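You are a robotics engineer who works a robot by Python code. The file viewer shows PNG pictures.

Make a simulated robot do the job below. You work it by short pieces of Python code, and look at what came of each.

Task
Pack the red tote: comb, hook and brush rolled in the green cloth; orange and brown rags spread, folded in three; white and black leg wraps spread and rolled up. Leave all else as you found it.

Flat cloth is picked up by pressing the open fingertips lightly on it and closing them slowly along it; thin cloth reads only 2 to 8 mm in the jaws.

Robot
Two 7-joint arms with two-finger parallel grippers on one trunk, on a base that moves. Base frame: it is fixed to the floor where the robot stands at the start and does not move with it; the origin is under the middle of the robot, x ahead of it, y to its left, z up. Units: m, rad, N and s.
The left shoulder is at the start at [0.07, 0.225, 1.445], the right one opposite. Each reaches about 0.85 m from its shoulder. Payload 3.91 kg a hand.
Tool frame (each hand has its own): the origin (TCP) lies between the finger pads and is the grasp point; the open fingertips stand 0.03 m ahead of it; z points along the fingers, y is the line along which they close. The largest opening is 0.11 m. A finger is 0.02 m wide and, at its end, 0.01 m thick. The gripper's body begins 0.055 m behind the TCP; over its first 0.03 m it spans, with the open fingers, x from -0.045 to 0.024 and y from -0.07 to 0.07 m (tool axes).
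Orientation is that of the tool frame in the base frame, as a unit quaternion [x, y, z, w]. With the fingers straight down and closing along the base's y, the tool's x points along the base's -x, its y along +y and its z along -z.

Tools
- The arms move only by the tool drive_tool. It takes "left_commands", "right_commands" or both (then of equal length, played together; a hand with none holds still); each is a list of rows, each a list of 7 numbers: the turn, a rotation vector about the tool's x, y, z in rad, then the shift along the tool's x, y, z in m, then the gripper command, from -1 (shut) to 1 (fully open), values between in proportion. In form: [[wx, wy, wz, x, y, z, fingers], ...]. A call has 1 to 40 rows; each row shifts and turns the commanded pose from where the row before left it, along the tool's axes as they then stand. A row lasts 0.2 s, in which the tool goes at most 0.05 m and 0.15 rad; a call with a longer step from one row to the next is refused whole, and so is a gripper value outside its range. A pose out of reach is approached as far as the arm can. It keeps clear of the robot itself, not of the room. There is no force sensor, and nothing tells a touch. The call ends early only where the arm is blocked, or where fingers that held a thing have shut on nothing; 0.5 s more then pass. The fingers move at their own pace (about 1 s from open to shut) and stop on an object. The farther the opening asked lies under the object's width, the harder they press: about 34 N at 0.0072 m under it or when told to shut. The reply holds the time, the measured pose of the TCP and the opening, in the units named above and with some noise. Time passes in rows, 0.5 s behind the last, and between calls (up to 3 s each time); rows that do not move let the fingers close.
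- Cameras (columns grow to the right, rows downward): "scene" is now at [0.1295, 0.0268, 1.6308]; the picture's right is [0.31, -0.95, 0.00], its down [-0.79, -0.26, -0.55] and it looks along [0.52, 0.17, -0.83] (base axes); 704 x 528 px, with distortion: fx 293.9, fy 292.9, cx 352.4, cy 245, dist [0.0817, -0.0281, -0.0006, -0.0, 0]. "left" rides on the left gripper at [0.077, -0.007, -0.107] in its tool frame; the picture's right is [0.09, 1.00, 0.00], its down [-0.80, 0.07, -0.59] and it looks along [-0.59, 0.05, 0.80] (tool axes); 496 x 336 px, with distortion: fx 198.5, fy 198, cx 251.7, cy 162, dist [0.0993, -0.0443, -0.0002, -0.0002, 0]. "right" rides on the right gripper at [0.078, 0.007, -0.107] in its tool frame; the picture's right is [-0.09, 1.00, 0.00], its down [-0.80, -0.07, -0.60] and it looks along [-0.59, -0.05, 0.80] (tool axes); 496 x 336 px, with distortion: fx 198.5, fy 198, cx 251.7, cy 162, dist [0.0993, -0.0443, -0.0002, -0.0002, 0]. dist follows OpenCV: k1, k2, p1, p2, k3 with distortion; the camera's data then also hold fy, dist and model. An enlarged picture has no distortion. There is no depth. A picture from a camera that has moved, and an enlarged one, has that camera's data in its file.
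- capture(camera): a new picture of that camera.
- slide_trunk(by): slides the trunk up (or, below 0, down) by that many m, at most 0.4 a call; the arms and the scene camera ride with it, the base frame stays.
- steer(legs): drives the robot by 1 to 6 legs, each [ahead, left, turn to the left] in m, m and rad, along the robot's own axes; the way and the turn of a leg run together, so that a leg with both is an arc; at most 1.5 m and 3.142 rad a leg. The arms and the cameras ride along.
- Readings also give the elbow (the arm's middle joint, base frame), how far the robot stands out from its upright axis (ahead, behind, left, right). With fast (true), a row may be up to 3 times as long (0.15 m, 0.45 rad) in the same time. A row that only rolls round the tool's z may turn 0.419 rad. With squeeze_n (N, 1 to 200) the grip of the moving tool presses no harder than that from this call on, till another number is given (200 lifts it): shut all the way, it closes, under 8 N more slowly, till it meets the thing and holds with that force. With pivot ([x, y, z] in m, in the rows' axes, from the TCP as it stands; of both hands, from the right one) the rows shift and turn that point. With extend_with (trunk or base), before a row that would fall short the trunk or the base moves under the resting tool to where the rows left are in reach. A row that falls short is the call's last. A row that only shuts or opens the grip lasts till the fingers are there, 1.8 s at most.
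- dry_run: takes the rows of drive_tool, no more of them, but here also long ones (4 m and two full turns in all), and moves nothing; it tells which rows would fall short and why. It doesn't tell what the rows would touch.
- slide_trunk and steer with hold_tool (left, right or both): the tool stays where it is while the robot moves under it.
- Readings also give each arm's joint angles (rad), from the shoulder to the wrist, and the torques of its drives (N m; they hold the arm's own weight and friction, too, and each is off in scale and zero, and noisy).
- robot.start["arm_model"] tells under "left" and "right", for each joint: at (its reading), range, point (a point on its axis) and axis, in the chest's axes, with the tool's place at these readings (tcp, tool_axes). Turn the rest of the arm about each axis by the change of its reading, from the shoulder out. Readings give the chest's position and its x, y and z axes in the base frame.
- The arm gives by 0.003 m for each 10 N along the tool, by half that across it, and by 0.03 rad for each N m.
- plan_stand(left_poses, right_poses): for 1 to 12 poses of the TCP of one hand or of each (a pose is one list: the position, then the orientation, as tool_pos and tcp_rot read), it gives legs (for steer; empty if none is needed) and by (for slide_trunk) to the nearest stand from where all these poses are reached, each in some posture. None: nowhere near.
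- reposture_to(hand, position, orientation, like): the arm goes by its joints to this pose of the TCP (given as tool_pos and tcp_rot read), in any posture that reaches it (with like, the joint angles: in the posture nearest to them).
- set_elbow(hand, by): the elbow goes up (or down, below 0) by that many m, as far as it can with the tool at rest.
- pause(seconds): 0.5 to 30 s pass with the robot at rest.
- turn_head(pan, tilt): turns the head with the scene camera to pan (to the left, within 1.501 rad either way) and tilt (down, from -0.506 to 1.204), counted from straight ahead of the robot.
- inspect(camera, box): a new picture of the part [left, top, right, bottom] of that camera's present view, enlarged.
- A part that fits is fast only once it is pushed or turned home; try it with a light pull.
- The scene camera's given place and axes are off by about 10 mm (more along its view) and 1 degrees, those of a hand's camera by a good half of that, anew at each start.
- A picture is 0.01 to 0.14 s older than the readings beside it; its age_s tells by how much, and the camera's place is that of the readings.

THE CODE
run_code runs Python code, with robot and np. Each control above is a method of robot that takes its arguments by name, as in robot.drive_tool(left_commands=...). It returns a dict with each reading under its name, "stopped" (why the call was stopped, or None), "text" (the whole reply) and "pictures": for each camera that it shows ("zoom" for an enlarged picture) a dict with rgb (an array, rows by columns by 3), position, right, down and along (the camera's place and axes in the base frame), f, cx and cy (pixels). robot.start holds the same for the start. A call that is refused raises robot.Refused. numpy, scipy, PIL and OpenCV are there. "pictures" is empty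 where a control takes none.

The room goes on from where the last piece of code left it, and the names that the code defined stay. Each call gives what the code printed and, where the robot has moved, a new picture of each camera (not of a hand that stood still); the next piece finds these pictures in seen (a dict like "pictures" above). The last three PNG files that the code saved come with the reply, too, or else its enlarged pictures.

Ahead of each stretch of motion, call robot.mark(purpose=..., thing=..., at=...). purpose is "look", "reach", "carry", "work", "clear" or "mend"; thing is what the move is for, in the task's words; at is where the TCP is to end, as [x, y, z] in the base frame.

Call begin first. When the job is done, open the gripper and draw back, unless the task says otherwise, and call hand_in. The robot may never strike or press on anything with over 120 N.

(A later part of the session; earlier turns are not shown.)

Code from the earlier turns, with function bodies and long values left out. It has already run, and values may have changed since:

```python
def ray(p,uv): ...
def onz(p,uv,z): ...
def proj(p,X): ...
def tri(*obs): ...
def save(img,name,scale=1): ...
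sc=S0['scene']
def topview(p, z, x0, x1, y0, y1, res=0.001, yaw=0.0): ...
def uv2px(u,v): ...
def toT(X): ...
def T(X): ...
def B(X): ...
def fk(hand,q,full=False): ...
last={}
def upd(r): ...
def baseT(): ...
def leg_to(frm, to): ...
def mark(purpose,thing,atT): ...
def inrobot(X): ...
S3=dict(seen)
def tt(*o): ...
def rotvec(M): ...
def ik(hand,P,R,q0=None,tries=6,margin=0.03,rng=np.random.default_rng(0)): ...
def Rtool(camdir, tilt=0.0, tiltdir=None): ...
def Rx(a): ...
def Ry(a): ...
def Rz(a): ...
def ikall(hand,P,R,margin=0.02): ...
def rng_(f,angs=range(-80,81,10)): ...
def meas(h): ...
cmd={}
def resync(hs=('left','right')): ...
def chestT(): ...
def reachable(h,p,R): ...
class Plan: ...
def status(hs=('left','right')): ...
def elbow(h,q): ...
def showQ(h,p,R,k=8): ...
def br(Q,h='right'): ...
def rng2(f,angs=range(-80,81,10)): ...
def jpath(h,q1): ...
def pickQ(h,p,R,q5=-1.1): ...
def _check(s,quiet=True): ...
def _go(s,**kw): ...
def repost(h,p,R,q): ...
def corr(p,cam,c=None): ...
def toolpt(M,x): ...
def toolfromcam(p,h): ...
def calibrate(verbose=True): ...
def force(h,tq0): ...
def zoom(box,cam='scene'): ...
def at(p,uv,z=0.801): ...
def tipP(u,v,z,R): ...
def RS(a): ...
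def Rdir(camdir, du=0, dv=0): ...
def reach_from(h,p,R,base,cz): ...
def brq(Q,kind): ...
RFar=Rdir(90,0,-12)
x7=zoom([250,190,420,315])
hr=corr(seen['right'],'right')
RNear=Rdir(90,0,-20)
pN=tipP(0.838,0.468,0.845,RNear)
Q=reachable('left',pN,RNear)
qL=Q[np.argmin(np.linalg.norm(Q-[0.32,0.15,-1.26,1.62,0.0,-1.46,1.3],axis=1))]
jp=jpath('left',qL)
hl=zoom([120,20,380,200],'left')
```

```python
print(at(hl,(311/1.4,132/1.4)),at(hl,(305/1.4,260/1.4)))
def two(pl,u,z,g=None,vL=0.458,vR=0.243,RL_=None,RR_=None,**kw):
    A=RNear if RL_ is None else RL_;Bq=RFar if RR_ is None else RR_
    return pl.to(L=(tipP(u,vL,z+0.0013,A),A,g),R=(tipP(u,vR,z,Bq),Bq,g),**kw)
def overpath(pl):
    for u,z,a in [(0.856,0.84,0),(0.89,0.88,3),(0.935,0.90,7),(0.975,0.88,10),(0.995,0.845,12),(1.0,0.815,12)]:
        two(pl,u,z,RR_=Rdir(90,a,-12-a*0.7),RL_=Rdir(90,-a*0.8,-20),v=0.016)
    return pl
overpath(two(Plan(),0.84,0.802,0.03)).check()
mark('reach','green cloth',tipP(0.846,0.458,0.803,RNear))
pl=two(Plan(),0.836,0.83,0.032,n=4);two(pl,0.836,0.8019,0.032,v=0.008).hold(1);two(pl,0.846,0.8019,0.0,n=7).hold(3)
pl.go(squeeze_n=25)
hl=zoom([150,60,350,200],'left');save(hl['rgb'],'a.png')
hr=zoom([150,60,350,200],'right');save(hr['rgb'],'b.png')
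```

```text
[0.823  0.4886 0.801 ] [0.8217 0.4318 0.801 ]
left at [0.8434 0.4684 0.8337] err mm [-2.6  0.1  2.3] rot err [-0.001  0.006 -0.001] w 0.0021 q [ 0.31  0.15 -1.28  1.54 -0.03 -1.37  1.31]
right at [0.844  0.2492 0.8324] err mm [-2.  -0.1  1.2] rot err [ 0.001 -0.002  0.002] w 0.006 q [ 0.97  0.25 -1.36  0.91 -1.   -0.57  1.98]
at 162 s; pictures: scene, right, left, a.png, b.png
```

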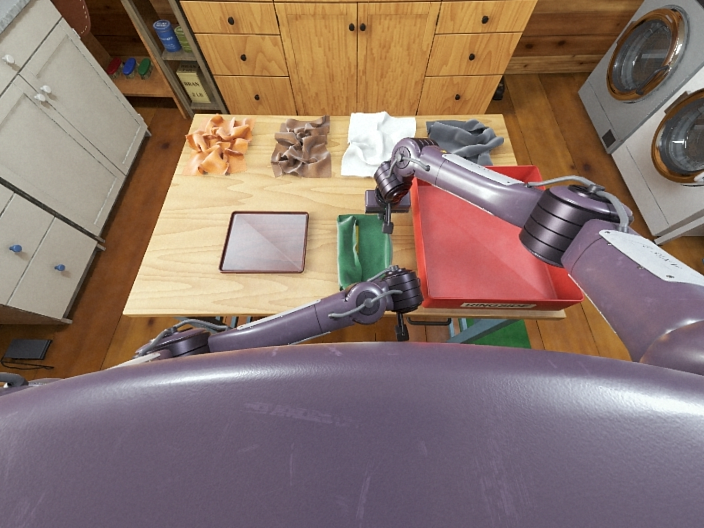

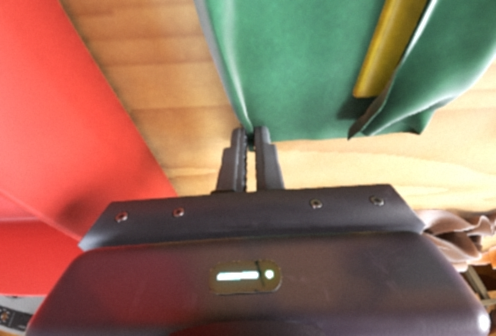

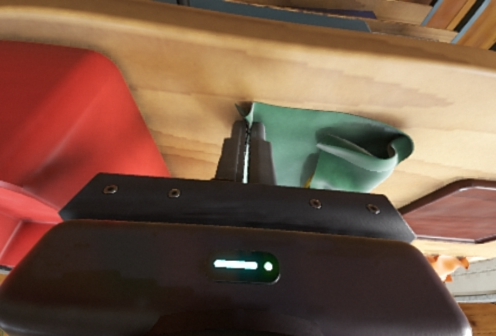

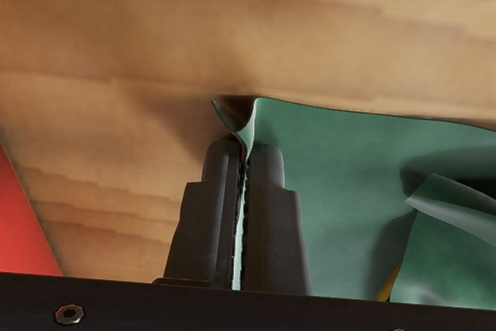

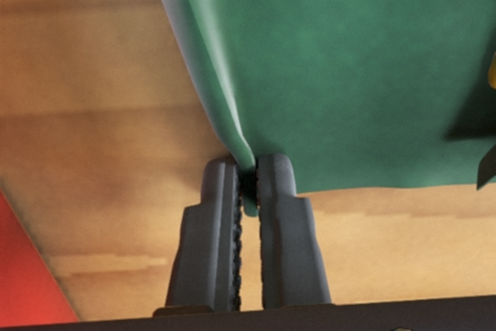

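```python
mark('work','green cloth',tipP(1.0,0.458,0.815,RNear))
pl=Plan()
for u,z,a in [(0.856,0.84,0),(0.89,0.88,3),(0.935,0.90,7)]:
    two(pl,u,z,RR_=Rdir(90,a,-12-a*0.7),RL_=Rdir(90,-a*0.8,-20),v=0.016)
pl.go()
hl=zoom([120,20,380,200],'left');save(hl['rgb'],'a.png',1.3)
hr=zoom([120,0,400,200],'right');save(hr['rgb'],'b.png',1.3)
x7=zoom([290,170,420,300]);save(x7['rgb'],'c.png')
```

```text
left at [0.9369 0.468  0.9295] err mm [-0.8 -0.2  0.1] rot err [ 0.003 -0.005  0.002] w 0.0021 q [ 0.01  0.36 -0.87  2.05 -0.13 -1.49  1.07]
right at [0.9302 0.252  0.9287] err mm [-1.3  0.3  0.2] rot err [-0.     0.003 -0.001] w 0.006 q [ 1.03  0.22 -1.26  1.16 -1.14 -0.66  2.2 ]
at 166 s; pictures: scene, right, left, a.png, b.png, c.png
```

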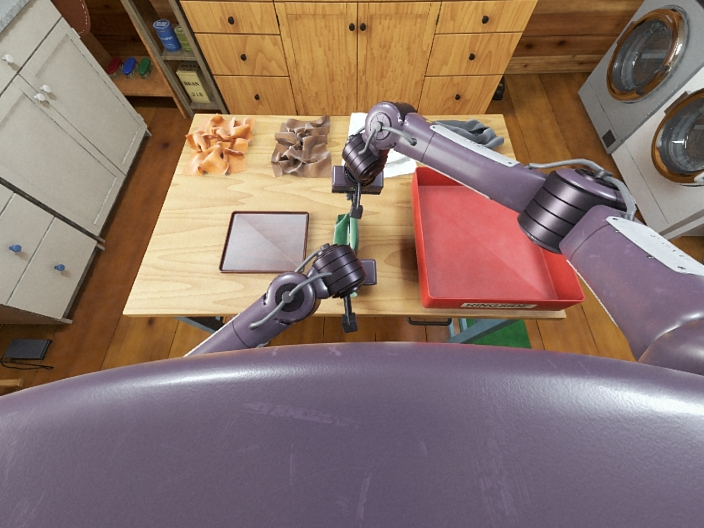

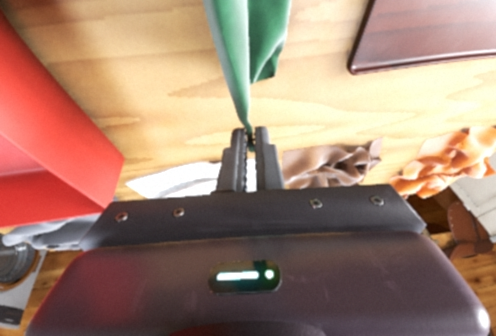

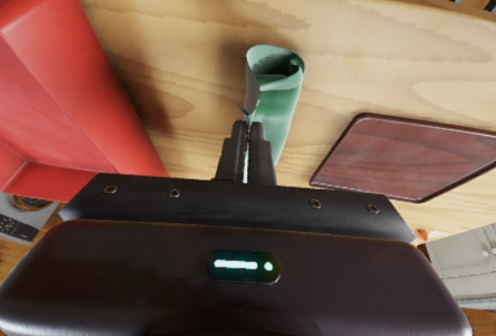

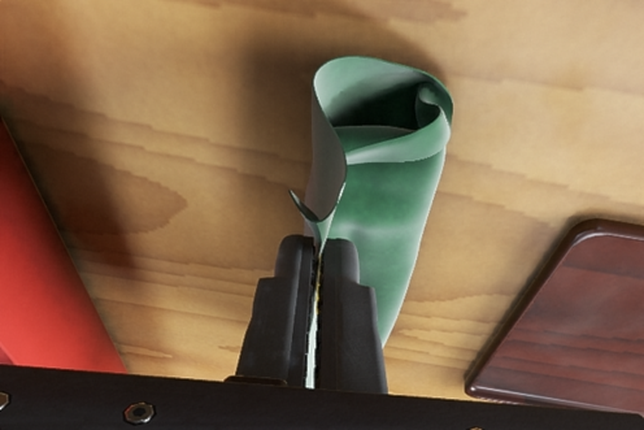

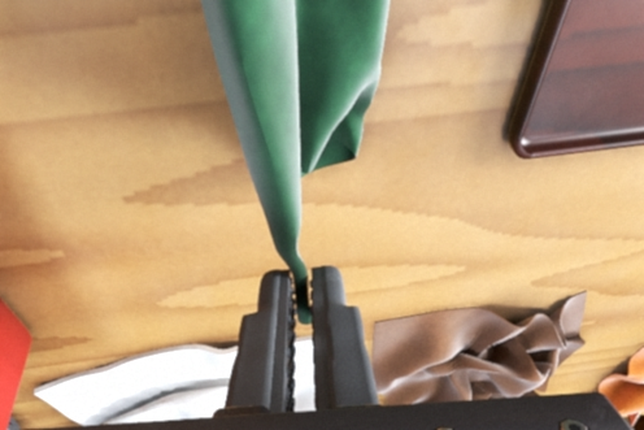

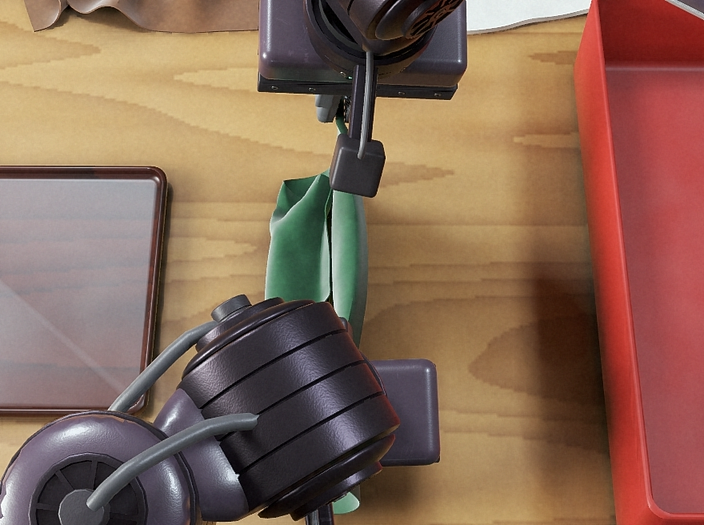

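```python
pl=Plan()
for u,z,a in [(0.955,0.914,8)]:
    two(pl,u,z,RR_=Rdir(90,a,-12-a*0.7),RL_=Rdir(90,-a*0.8,-20),v=0.009)
pl.go()
hl=zoom([140,10,380,180],'left');save(hl['rgb'],'a.png',1.3)
hr=zoom([120,0,400,200],'right');save(hr['rgb'],'b.png',1.3)
x7=zoom([305,190,395,300]);save(x7['rgb'],'c.png')
```

```text
left at [0.9584 0.4678 0.9439] err mm [ 0.2 -0.4  0.6] rot err [0.003 0.001 0.004] w 0.0021 q [-0.09  0.35 -0.74  2.12 -0.16 -1.49  0.98]
right at [0.9493 0.2528 0.9433] err mm [-1.7  0.8  1. ] rot err [-0.001  0.002 -0.004] w 0.006 q [ 1.04  0.19 -1.24  1.17 -1.16 -0.68  2.23]
at 167 s; pictures: scene, right, left, a.png, b.png, c.png
```

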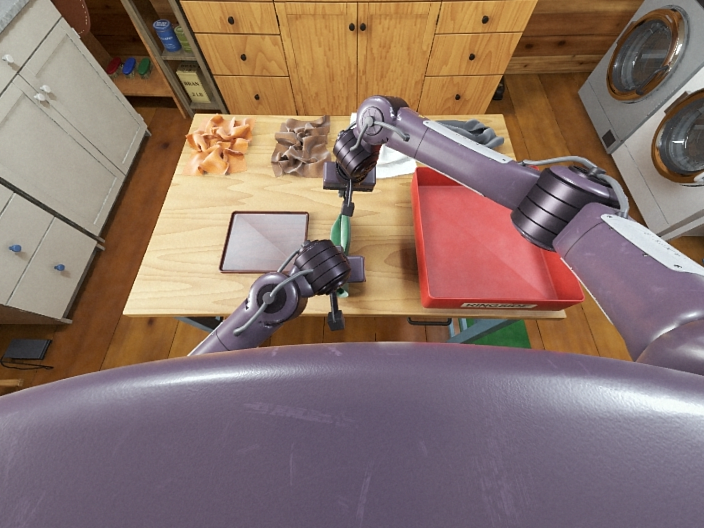

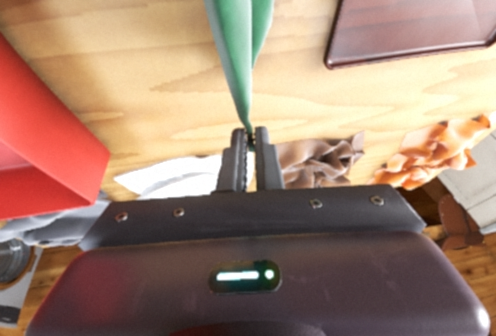

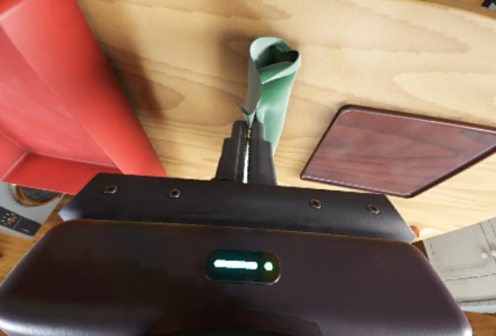

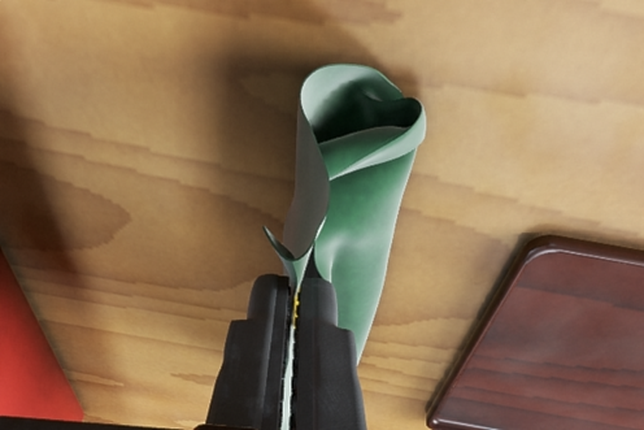

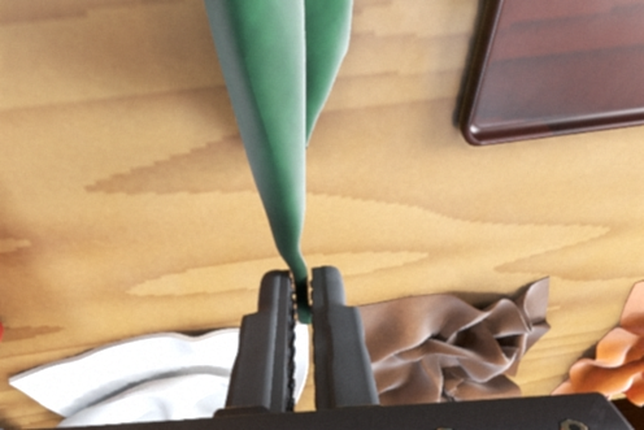

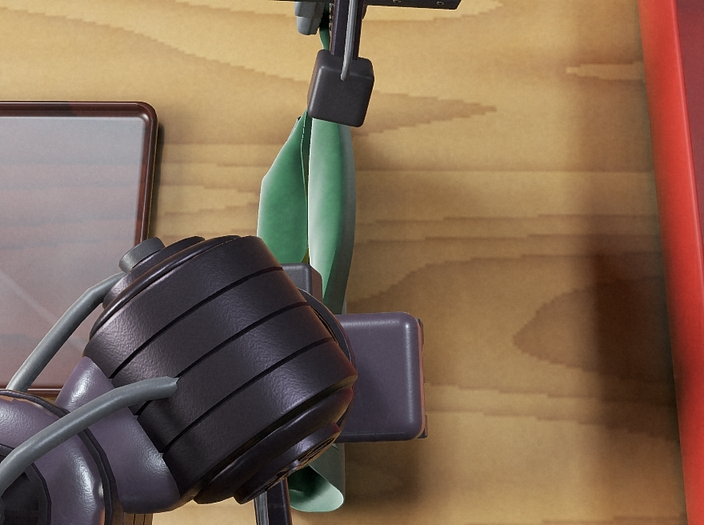

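```python
mark('work','green cloth',tipP(1.024,0.458,0.81,RNear))
pl=Plan()
for u,z,a in [(0.985,0.895,10),(1.008,0.865,12),(1.02,0.835,13),(1.024,0.81,13)]:
    two(pl,u,z,RR_=Rdir(90,a,-12-a*0.8),RL_=Rdir(90,-a*0.9,-20),v=0.012)
pl.go()
hl=zoom([120,10,380,180],'left');save(hl['rgb'],'a.png',1.3)
hr=zoom([120,0,400,200],'right');save(hr['rgb'],'b.png',1.3)
x7=zoom([295,190,395,305]);save(x7['rgb'],'c.png')
```

```text
left at [1.0295 0.4676 0.8391] err mm [-0.2 -0.4  0.1] rot err [ 0.004 -0.002 -0.001] w 0.0021 q [-0.37  0.3  -0.38  1.94 -0.28 -1.07  0.76]
right at [1.0163 0.2547 0.838 ] err mm [-1.4  0.5  0.9] rot err [-0.002 -0.002 -0.002] w 0.006 q [ 0.92  0.   -1.43  0.85 -0.66 -0.58  1.99]
at 171 s; pictures: scene, right, left, a.png, b.png, c.png
```

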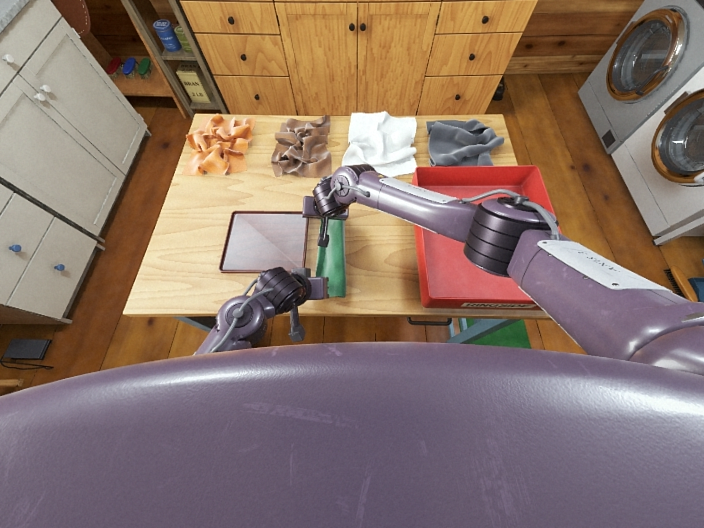

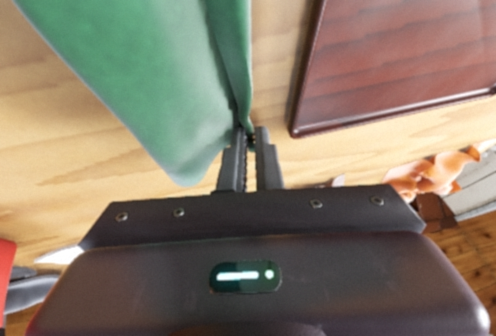

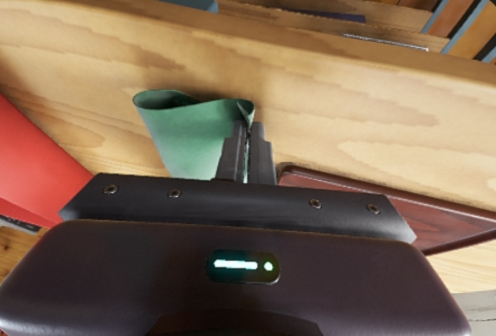

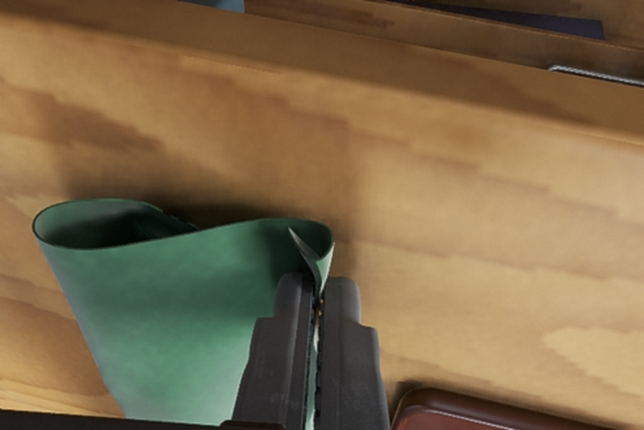

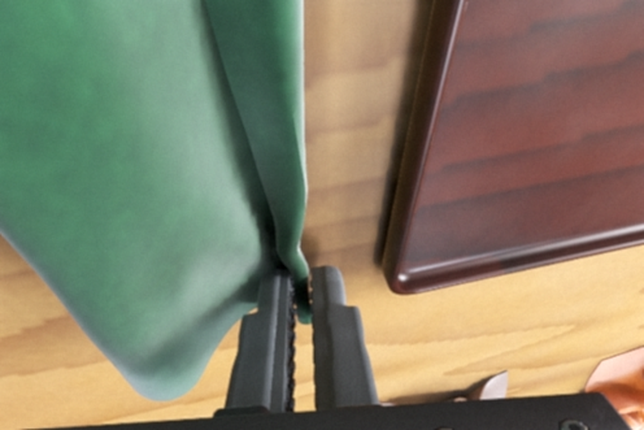

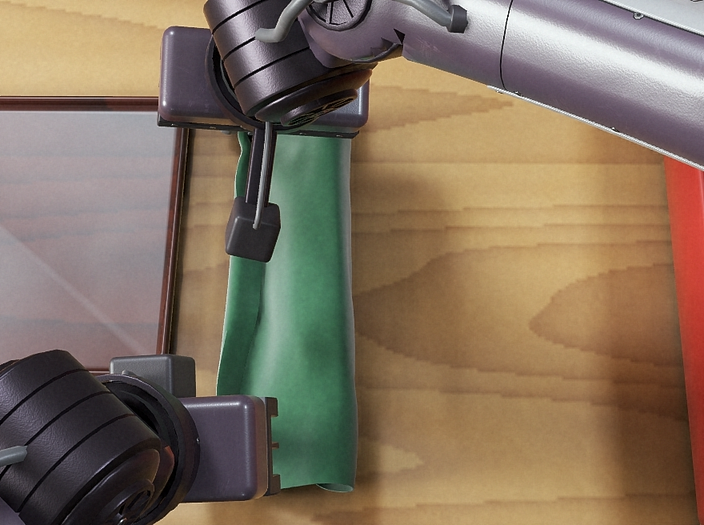

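```python
mark('clear','green cloth',[1.06,0.468,0.88])
pl=Plan();A=cmd['left'][1];Bq=cmd['right'][1]
pl.to(L=(tipP(1.024,0.458,0.8085,A),None,0.016),R=(tipP(1.024,0.243,0.81,Bq),None,0.016)).hold(3)
pl.to(L=(tipP(1.055,0.458,0.8085,A),None,None),R=(tipP(1.04,0.243,0.816,Bq),None,None),n=4)
pl.to(L=(tipP(1.085,0.458,0.84,A),None,0.03),R=(tipP(1.046,0.25,0.845,Bq),None,0.03),n=3)
pl.go()
mark('reach','green cloth',[0.985,0.355,0.87])
RG=Rdir(90,0,-10)
Plan().to(L=([1.25,0.45,0.92],Rdir(90,0,-15),0.04),R=([0.985,0.358,0.88],RG,0.095),ease=True).go()
hr=zoom([100,0,400,200],'right');save(hr['rgb'],'b.png',1.3)
x7=zoom([290,195,390,310]);save(x7['rgb'],'c.png')
```

```text
left at [1.0908 0.4679 0.8683] err mm [ 0.1 -0.2  0.6] rot err [-0.     0.003 -0.002] w 0.0304 q [-0.46  0.22 -0.05  2.05 -0.7  -1.08  0.86]
right at [1.0384 0.262  0.8729] err mm [-1.4  0.8  0.8] rot err [ 0.002  0.003 -0.003] w 0.0302 q [ 0.96 -0.01 -1.4   0.93 -0.76 -0.65  2.08]
left at [1.2496 0.4499 0.9207] err mm [-0.4 -0.1  0.7] rot err [-0.004  0.003 -0.001] w 0.0395 q [-0.21  0.99 -0.1   2.04 -1.22 -0.74  1.78]
right at [0.9834 0.3588 0.8798] err mm [-1.6  0.8 -0.2] rot err [-0.001  0.001  0.003] w 0.0946 q [ 0.87  0.05 -1.26  1.16 -1.32 -0.87  2.42]
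at 178 s; pictures: scene, right, left, b.png, c.png
```

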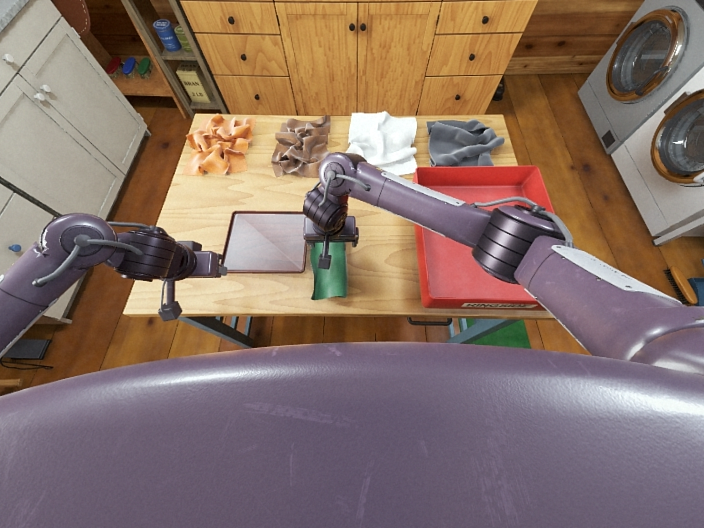

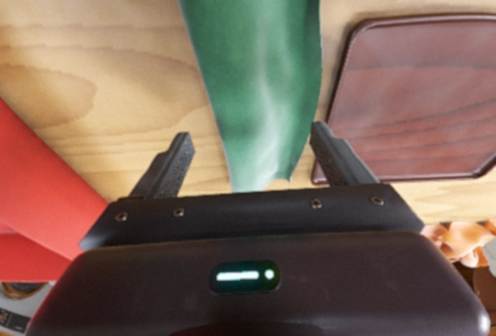

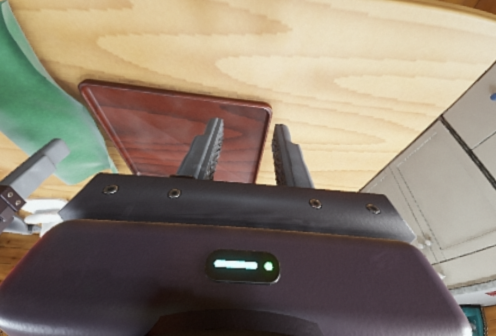

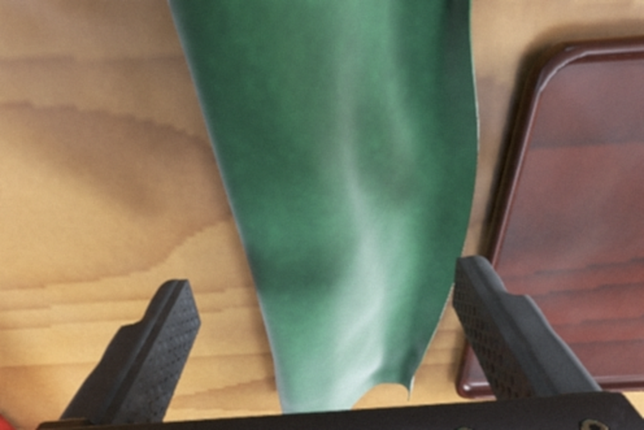

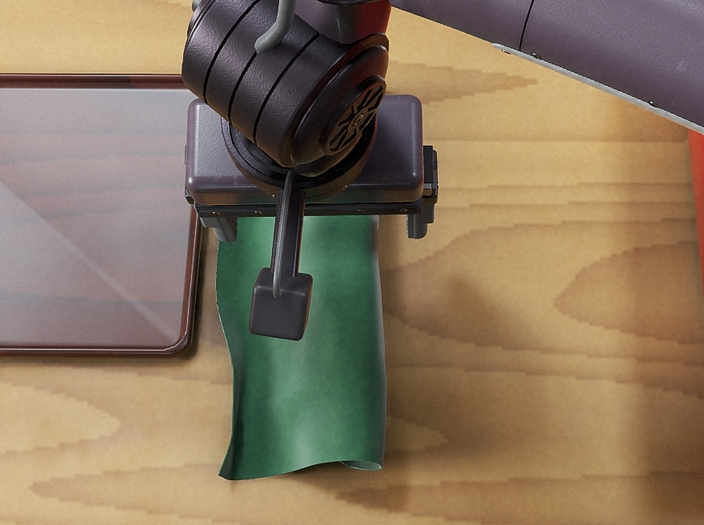

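```python
print('front',[at(hr,(u/1.3,v/1.3),.812) for u,v in[(185,60),(232,200),(268,340)]],at(x7,(383,350),.812))
print('ridge',[at(hr,(u/1.3,v/1.3),.825) for u,v in[(345,80),(370,250)]],'edge',[at(hr,(u/1.3,v/1.3),.805) for u,v in[(472,60),(472,200),(440,320),(412,395)]],at(x7,(220,478),.803),at(x7,(382,470),.81))
hl=zoom([0,0,200,200],'left');save(hl['rgb'],'a.png',1.4)
```

```text
front [array([0.946 , 0.4214, 0.812 ]), array([0.9497, 0.373 , 0.812 ]), array([0.9501, 0.2931, 0.812 ])] [0.9503 0.4154 0.812 ]
ridge [array([0.996 , 0.4151, 0.825 ]), array([1.0031, 0.3534, 0.825 ])] edge [array([1.0394, 0.4119, 0.805 ]), array([1.0475, 0.3606, 0.805 ]), array([1.0415, 0.2923, 0.805 ]), array([1.0307, 0.2278, 0.805 ])] [1.0398 0.4862 0.803 ] [0.9509 0.4846 0.81  ]
at 178 s; pictures: a.png
```

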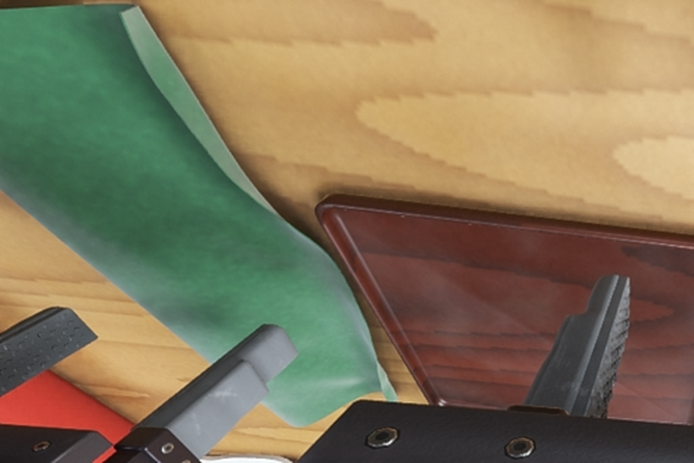

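```python
mark('reach','green cloth roll',tipP(0.983,0.352,0.8048,RG))
Plan().to(R=(tipP(0.978,0.352,0.83,RG),None,0.08),v=0.012).to(R=(tipP(0.978,0.352,0.8048,RG),None,None),v=0.009).hold(1).to(R=(tipP(0.985,0.352,0.8048,RG),None,0.028),n=8).hold(3).go(squeeze_n=18)
hr=zoom([130,0,370,200],'right');save(hr['rgb'],'a.png',1.2)
mark('carry','green cloth roll',[0.60,0.445,0.84])
Plan().to(R=(tipP(0.975,0.352,0.86,RG),None,None),v=0.014).go()
hl=zoom([0,0,200,200],'left');save(hl['rgb'],'b.png',1.4)
x7=zoom([290,195,390,310]);save(x7['rgb'],'c.png')
```

```text
right at [0.9832 0.3573 0.834 ] err mm [-1.8  0.1 -0.3] rot err [-0.001 -0.001  0.003] w 0.0312 q [ 0.85  0.04 -1.35  1.06 -1.12 -0.82  2.28]
right at [0.9736 0.3577 0.8899] err mm [-1.4  0.5  0.4] rot err [-0.001 -0.001  0.003] w 0.0312 q [ 0.88  0.09 -1.24  1.22 -1.36 -0.87  2.45]
at 186 s; pictures: scene, right, a.png, b.png, c.png
```

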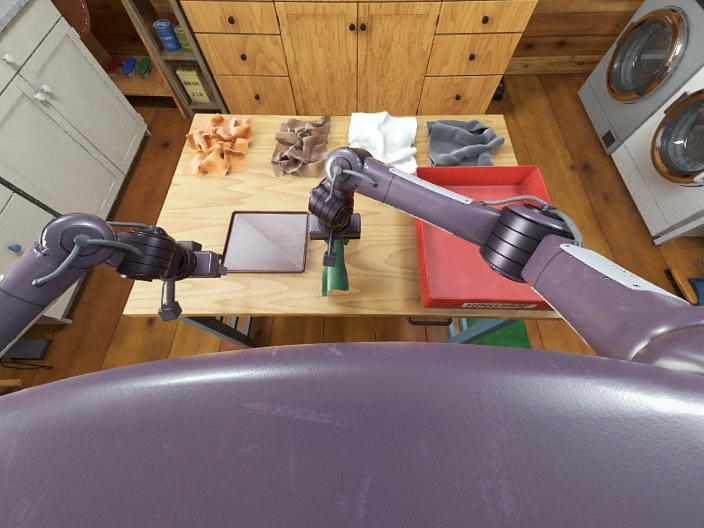

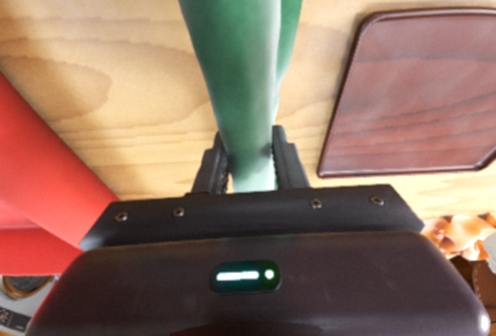

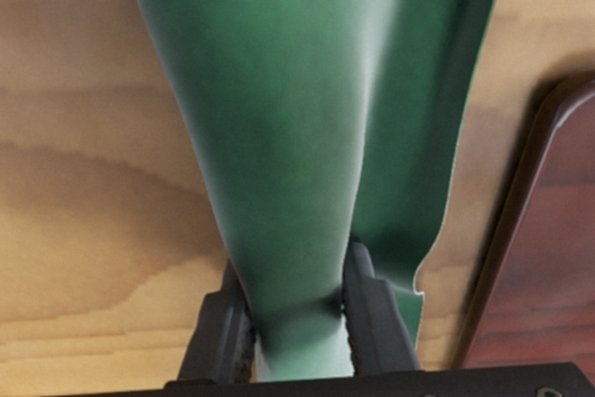

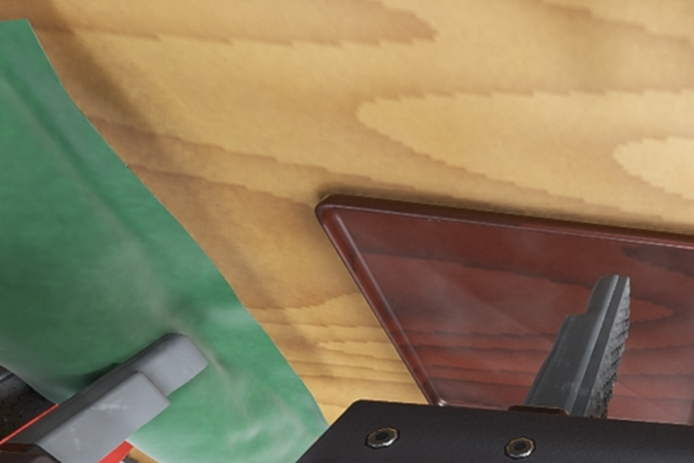

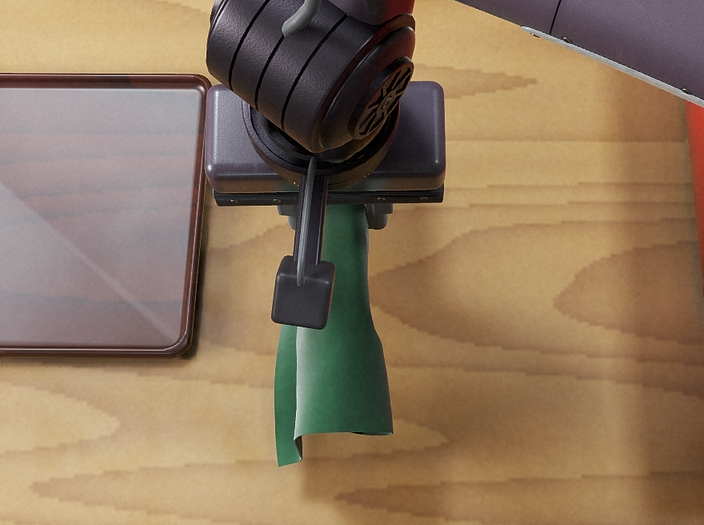

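```python
RD=Rdir(180,10,0)
mark('carry','green cloth roll',tipP(0.60,0.44,0.809,RD))
pl=Plan().to(R=(tipP(0.93,0.355,0.93,RG),Rdir(98,1,-10),None),via={'right':[tipP(0.975,0.352,0.92,RG)]},v=0.025)
pl.to(R=(tipP(0.60,0.37,0.915,RD),RD,None),via={'right':[[0.78,0.36,0.99],[0.62,0.365,0.99]]},v=0.035,w=0.12)
pl.to(R=(tipP(0.60,0.375,0.848,RD),None,None),v=0.02).to(R=(tipP(0.60,0.41,0.82,RD),None,None),v=0.012).to(R=(tipP(0.60,0.44,0.8095,RD),None,None),v=0.01)
pl.go()
hr=zoom([110,0,390,200],'right');save(hr['rgb'],'a.png',1.3)
x7=zoom([420,220,580,320]);save(x7['rgb'],'c.png')
```

```text
right at [0.5935 0.4385 0.8434] err mm [-1.3 -1.5  4.4] rot err [-0.004 -0.003 -0.004] w 0.0312 q [ 1.12  1.18 -1.83  1.64 -0.82 -0.05  0.41]
at 193 s; pictures: scene, right, a.png, c.png
```

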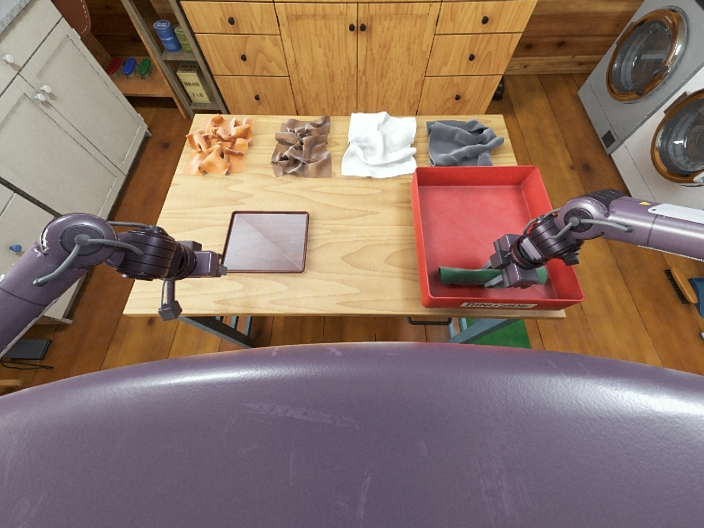

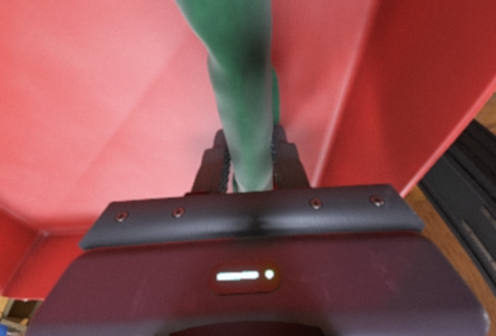

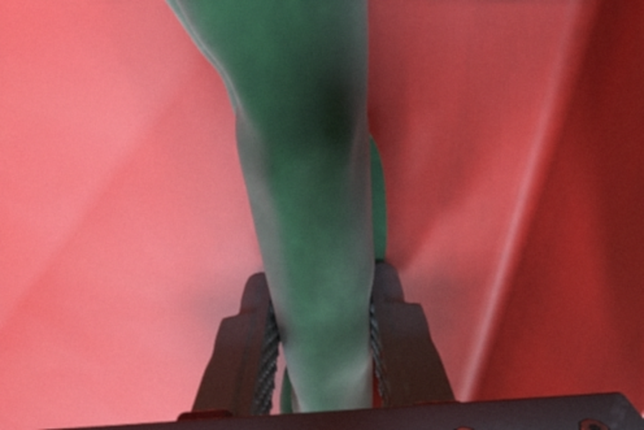

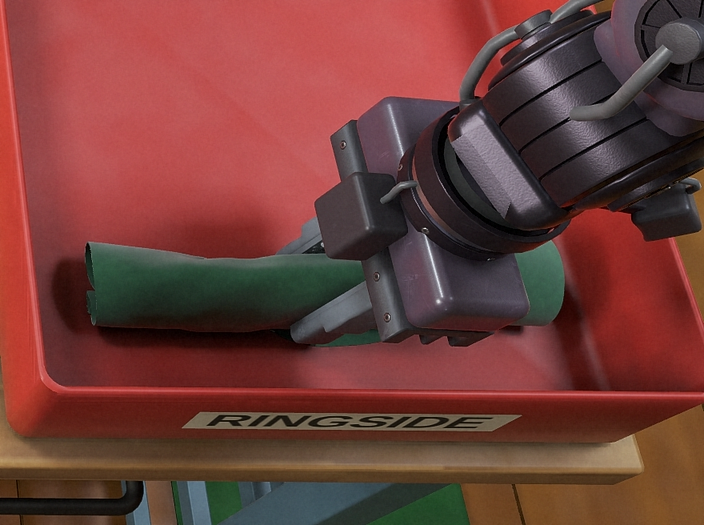

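```python
mark('carry','green cloth roll',tipP(0.60,0.455,0.8135,RD))
Plan().to(R=(tipP(0.60,0.443,0.8138,RD),None,None),v=0.005).to(R=(tipP(0.60,0.456,0.8138,RD),None,None),v=0.006).go()
mark('clear','green cloth roll',[0.62,0.42,0.95])
Plan().to(R=(None,None,0.052),n=4).hold(1).to(R=(tipP(0.595,0.456,0.86,RD),None,0.055),v=0.016).to(R=([0.66,0.36,0.97],Rdir(160,10,-8),0.04),via={'right':[[0.59,0.45,0.96]]},v=0.035).go()
x8=zoom([420,225,580,320]);save(x8['rgb'],'c.png')
hr=zoom([250,0,496,200],'right');save(hr['rgb'],'a.png',1.3)
```

```text
right at [0.5922 0.4564 0.844 ] err mm [-2.6  0.4  0.7] rot err [ 0.002 -0.001 -0.005] w 0.0312 q [ 1.1   1.22 -1.84  1.7  -0.81 -0.08  0.41]
right at [0.6579 0.3603 0.9696] err mm [-2.1  0.3 -0.4] rot err [-0.004  0.002  0.001] w 0.04 q [ 1.33  1.14 -1.66  1.83 -1.07 -0.12  0.98]
at 198 s; pictures: scene, right, c.png, a.png
```

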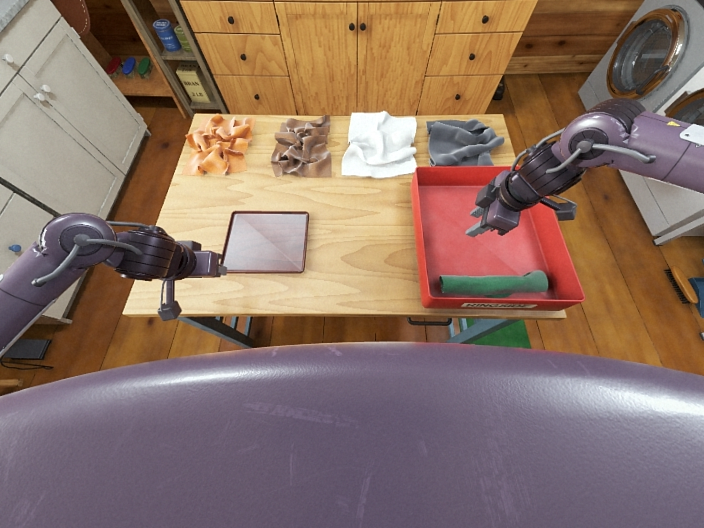

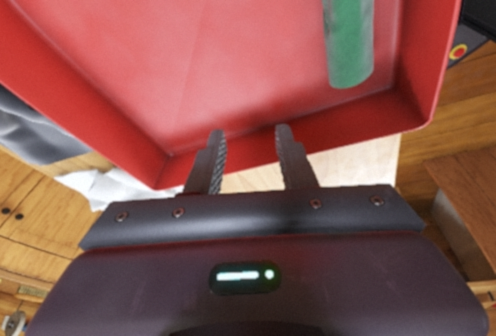

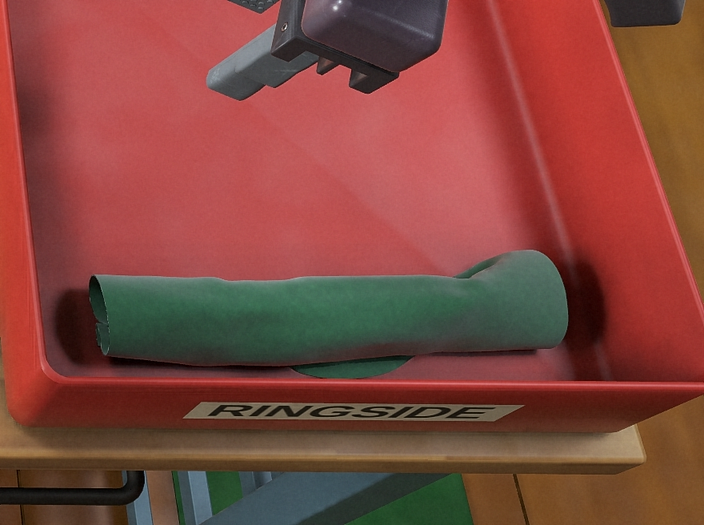

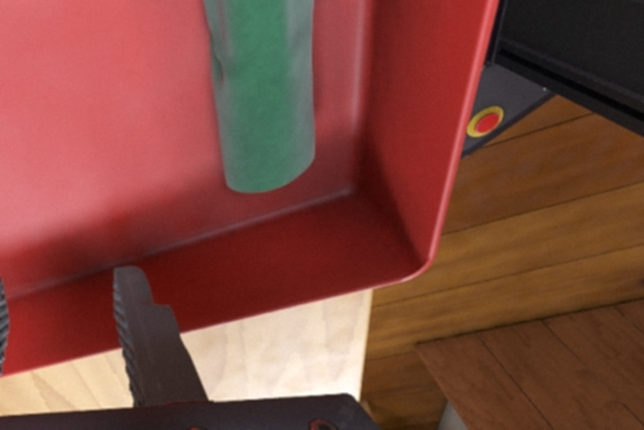

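```python
print(last['stands out'])
f1=zoom([0,40,240,260]);save(f1['rgb'],'a.png')
sc0=corr(sc,'scene')
for uv in [(468,172),(481,172),(470,182),(480,183)]: print('crumbs',T(onz(sc0,uv,0)))
print('pedal',T(onz(corr(S3['scene'],'scene'),(80,340),0)),T(onz(corr(S3['scene'],'scene'),(75,362),0)))
ro=zoom([180,108,260,182]);rb=zoom([262,108,342,182]);save(np.concatenate([ro['rgb'],rb['rgb']],1),'b.png')
```

```text
[0.52, 0.26, 0.56, 0.56]
crumbs [ 1.937  -0.8008  0.    ]
crumbs [ 1.9392 -0.8987  0.    ]
crumbs [ 1.8283 -0.7989  0.    ]
crumbs [ 1.8196 -0.8705  0.    ]
pedal [ 2.3864  0.4552 -0.    ] [2.3676 0.5602 0.    ]
at 198 s; pictures: a.png, b.png
```

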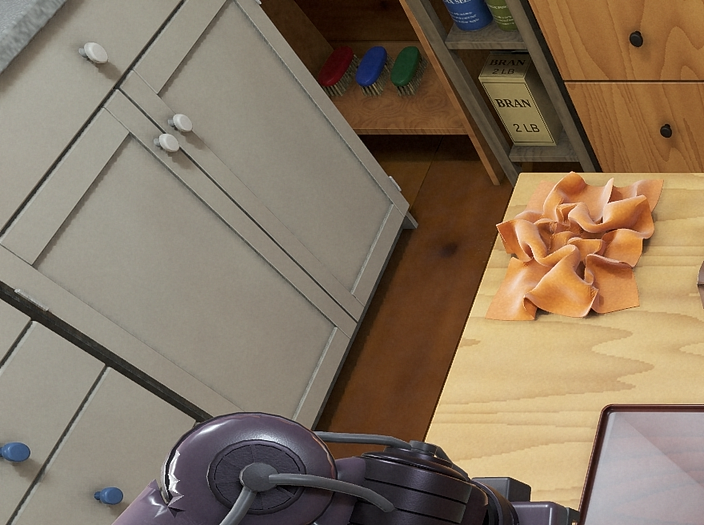

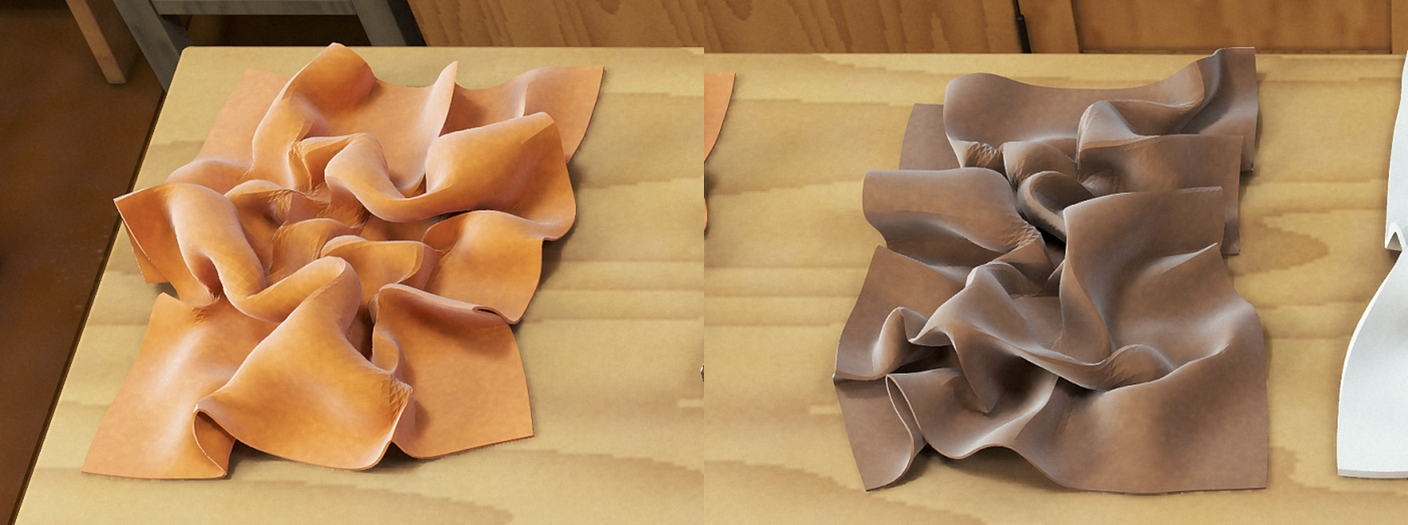

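```python
mark('reach','orange rag',[1.34,-0.14,0.95])
upd(robot.slide_trunk(by=0.10))
p0=baseT();way=[p0,np.array([1.48,0.87,-np.pi/2]),np.array([1.84,0.51,-np.pi]),np.array([1.835,-0.175,-np.pi]),np.array([1.48,-0.52,-1.5*np.pi]),np.array([1.34,-0.485,-1.5*np.pi])]
legs=[leg_to(a,b) for a,b in zip(way[:-1],way[1:])];print(np.round(legs,3))
r=upd(robot.steer(legs=legs));print(r['text'][-330:]);resync();print(baseT(),chestT());status()
```

```text
[[-0.044  0.554 -0.005]
 [ 0.     0.565 -1.571]
 [ 0.005  0.685  0.   ]
 [ 0.008  0.55  -1.571]
 [ 0.035  0.14   0.   ]]
1.831, 0.194, 1.407]
trunk travel left (down, up): [-0.94, 0.0]
robot x, y, heading: [1.4092, -0.128, 1.793]
stands out: [0.51, 0.27, 0.55, 0.55]
chest position: [1.4099, -0.1429, 1.4468]
chest axes: [[-0.2192, 0.9756, 0.0116], [-0.9757, -0.2192, -0.0011], [0.0014, -0.0115, 0.9999]]
head pan, tilt: [0.0, 1.1]
cut short: leg 2, 4
[ 1.3313 -0.4793  1.538 ] (array([ 1.3283, -0.4939,  1.4468]), array([[ 0.034 , -0.9994, -0.0015],
       [ 0.9993,  0.034 , -0.0115],
       [ 0.0116, -0.0011,  0.9999]]))
left at [ 1.0242 -0.0921  1.0222] err mm [0. 0. 0.] rot err [0. 0. 0.] w 0.0395 q [-0.13  0.96 -0.15  1.98 -1.25 -0.74  1.77]
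right at [ 1.618  -0.0257  1.0722] err mm [0. 0. 0.] rot err [0. 0. 0.] w 0.04 q [ 1.34  1.1  -1.68  1.75 -1.06 -0.1   0.96]
at 216 s; pictures: scene, right, left
```

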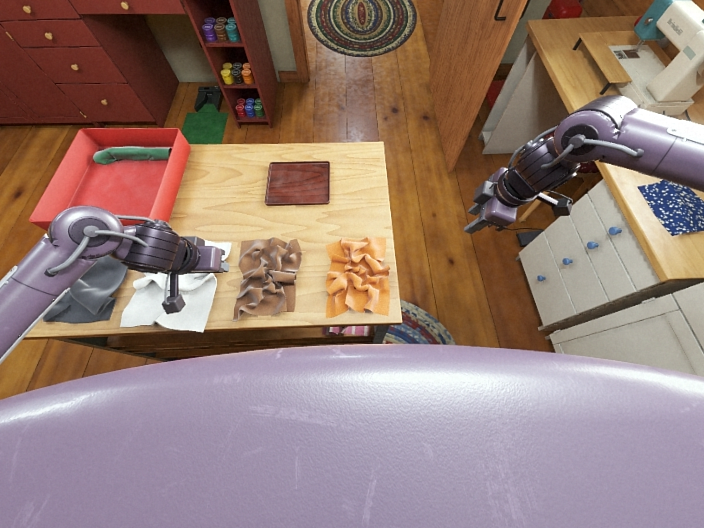

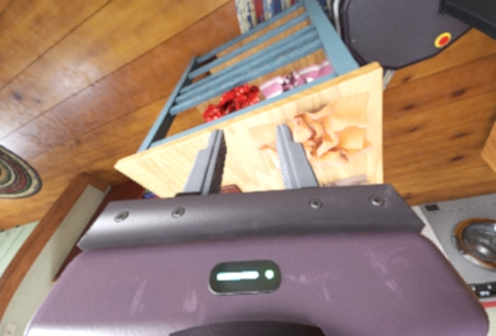

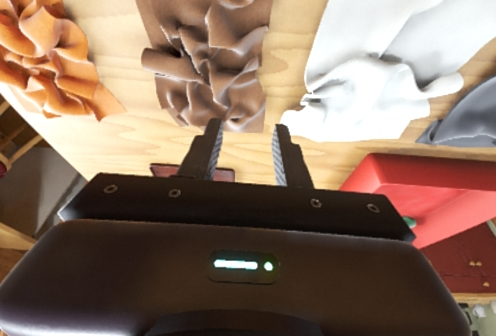

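```python
S6={k:corr(v,k) for k,v in seen.items()}
for n,uv in dict(NR=(402,322),FR=(383,142),trayFR=(329,162),trayNR=(329,204),trayNL=(265,205)).items(): print(n,at(S6['scene'],uv,.80 if 'tray' not in n else .808))
print('corner',tt((S6['scene'],(402,322)),(S6['right'],(382,65))))
o1=zoom([305,225,415,330]);save(o1['rgb'],'a.png')
o2=zoom([240,70,400,200],'right');save(o2['rgb'],'b.png',1.3)
o3=zoom([215,225,325,330]);save(o3['rgb'],'c.png')
```

```text
NR [ 1.4707 -0.1876  0.8   ]
FR [1.483  0.5014 0.8   ]
trayFR [1.2755 0.404  0.808 ]
trayNR [1.2733 0.2167 0.808 ]
trayNL [1.0592 0.2224 0.808 ]
corner (array([ 1.4726, -0.1862,  0.7913]), [0.0007, 0.0007])
at 216 s; pictures: a.png, b.png, c.png
```

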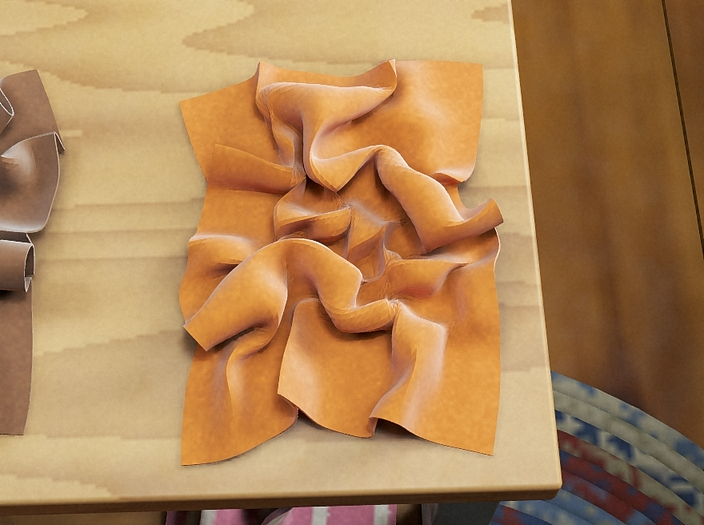

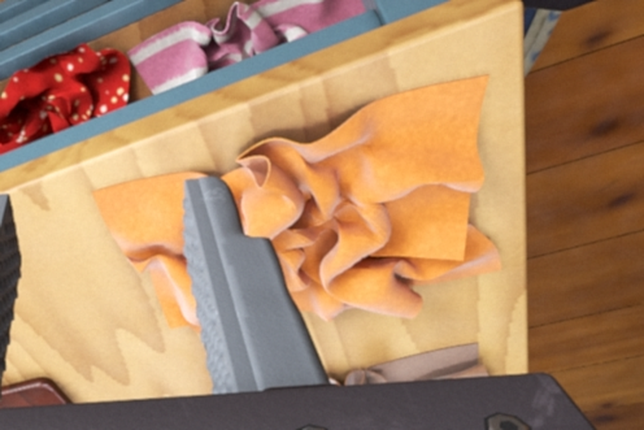

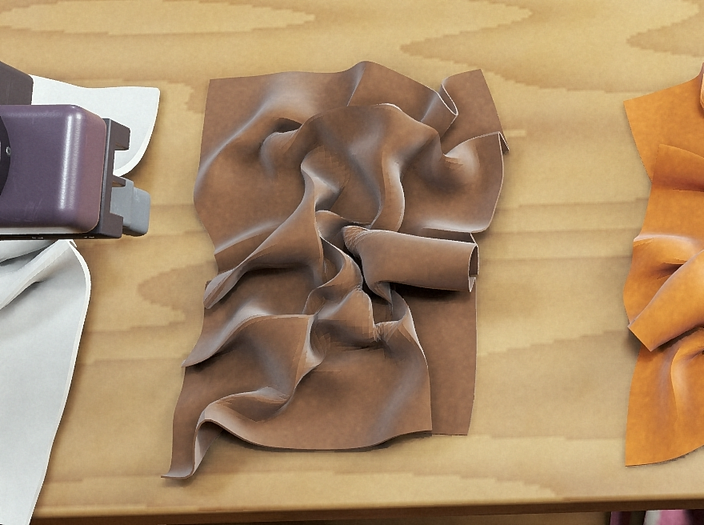

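```python
A_=tt((o1,(181,465)),(ro,(604,67)));B_=tt((o1,(494,456)),(ro,(246,70)));print(A_,B_)
print(tt((o1,(279,395)),(ro,(457,62))),tt((o1,(371,419)),(ro,(335,43))))
print(tt((o1,(180,102)),(ro,(534,437))),tt((o1,(483,63)),(ro,(82,472))))
for uv in [(181,465),(494,456),(180,102),(483,63),(298,415),(372,437),(185,400),(240,455),(440,445),(499,380)]: print(uv,at(o1,uv))
print('brown',[at(o3,uv) for uv in[(209,79),(483,69),(510,150),(477,330),(469,434),(163,477)]])
print('table',at(o1,(560,492),.8),at(o1,(10,503),.8),at(o1,(511,5),.8))
o4=zoom([322,290,396,325]);save(o4['rgb'],'a.png')
```

```text
(array([ 1.2607, -0.1659,  0.7983]), [0.0009, 0.0009]) (array([ 1.4369, -0.1687,  0.7964]), [0.001, 0.001])
(array([ 1.3176, -0.1367,  0.8264]), [0.001, 0.001]) (array([ 1.3722, -0.1508,  0.827 ]), [0.006, 0.006])
(array([1.2606, 0.0651, 0.7969]), [0.0006, 0.0006]) (array([1.4549, 0.083 , 0.798 ]), [0.0001, 0.0001])
(181, 465) [ 1.2601 -0.1669  0.801 ]
(494, 456) [ 1.4354 -0.1703  0.801 ]
(180, 102) [1.2604 0.0627 0.801 ]
(483, 63) [1.4544 0.0813 0.801 ]
(298, 415) [ 1.3266 -0.1417  0.801 ]
(372, 437) [ 1.3678 -0.1563  0.801 ]
(185, 400) [ 1.2625 -0.1299  0.801 ]
(240, 455) [ 1.2932 -0.1629  0.801 ]
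(440, 445) [ 1.4057 -0.1627  0.801 ]
(499, 380) [ 1.4427 -0.1269  0.801 ]
brown [array([0.9959, 0.0922, 0.801 ]), array([1.1702, 0.0908, 0.801 ]), array([1.1893, 0.0323, 0.801 ]), array([ 1.1738, -0.0838,  0.801 ]), array([ 1.172, -0.145,  0.801]), array([ 1.0025, -0.1611,  0.801 ])]
table [ 1.4699 -0.1917  0.8   ] [ 1.1653 -0.1832  0.8   ] [1.4772 0.1243 0.8   ]
at 216 s; pictures: a.png
```

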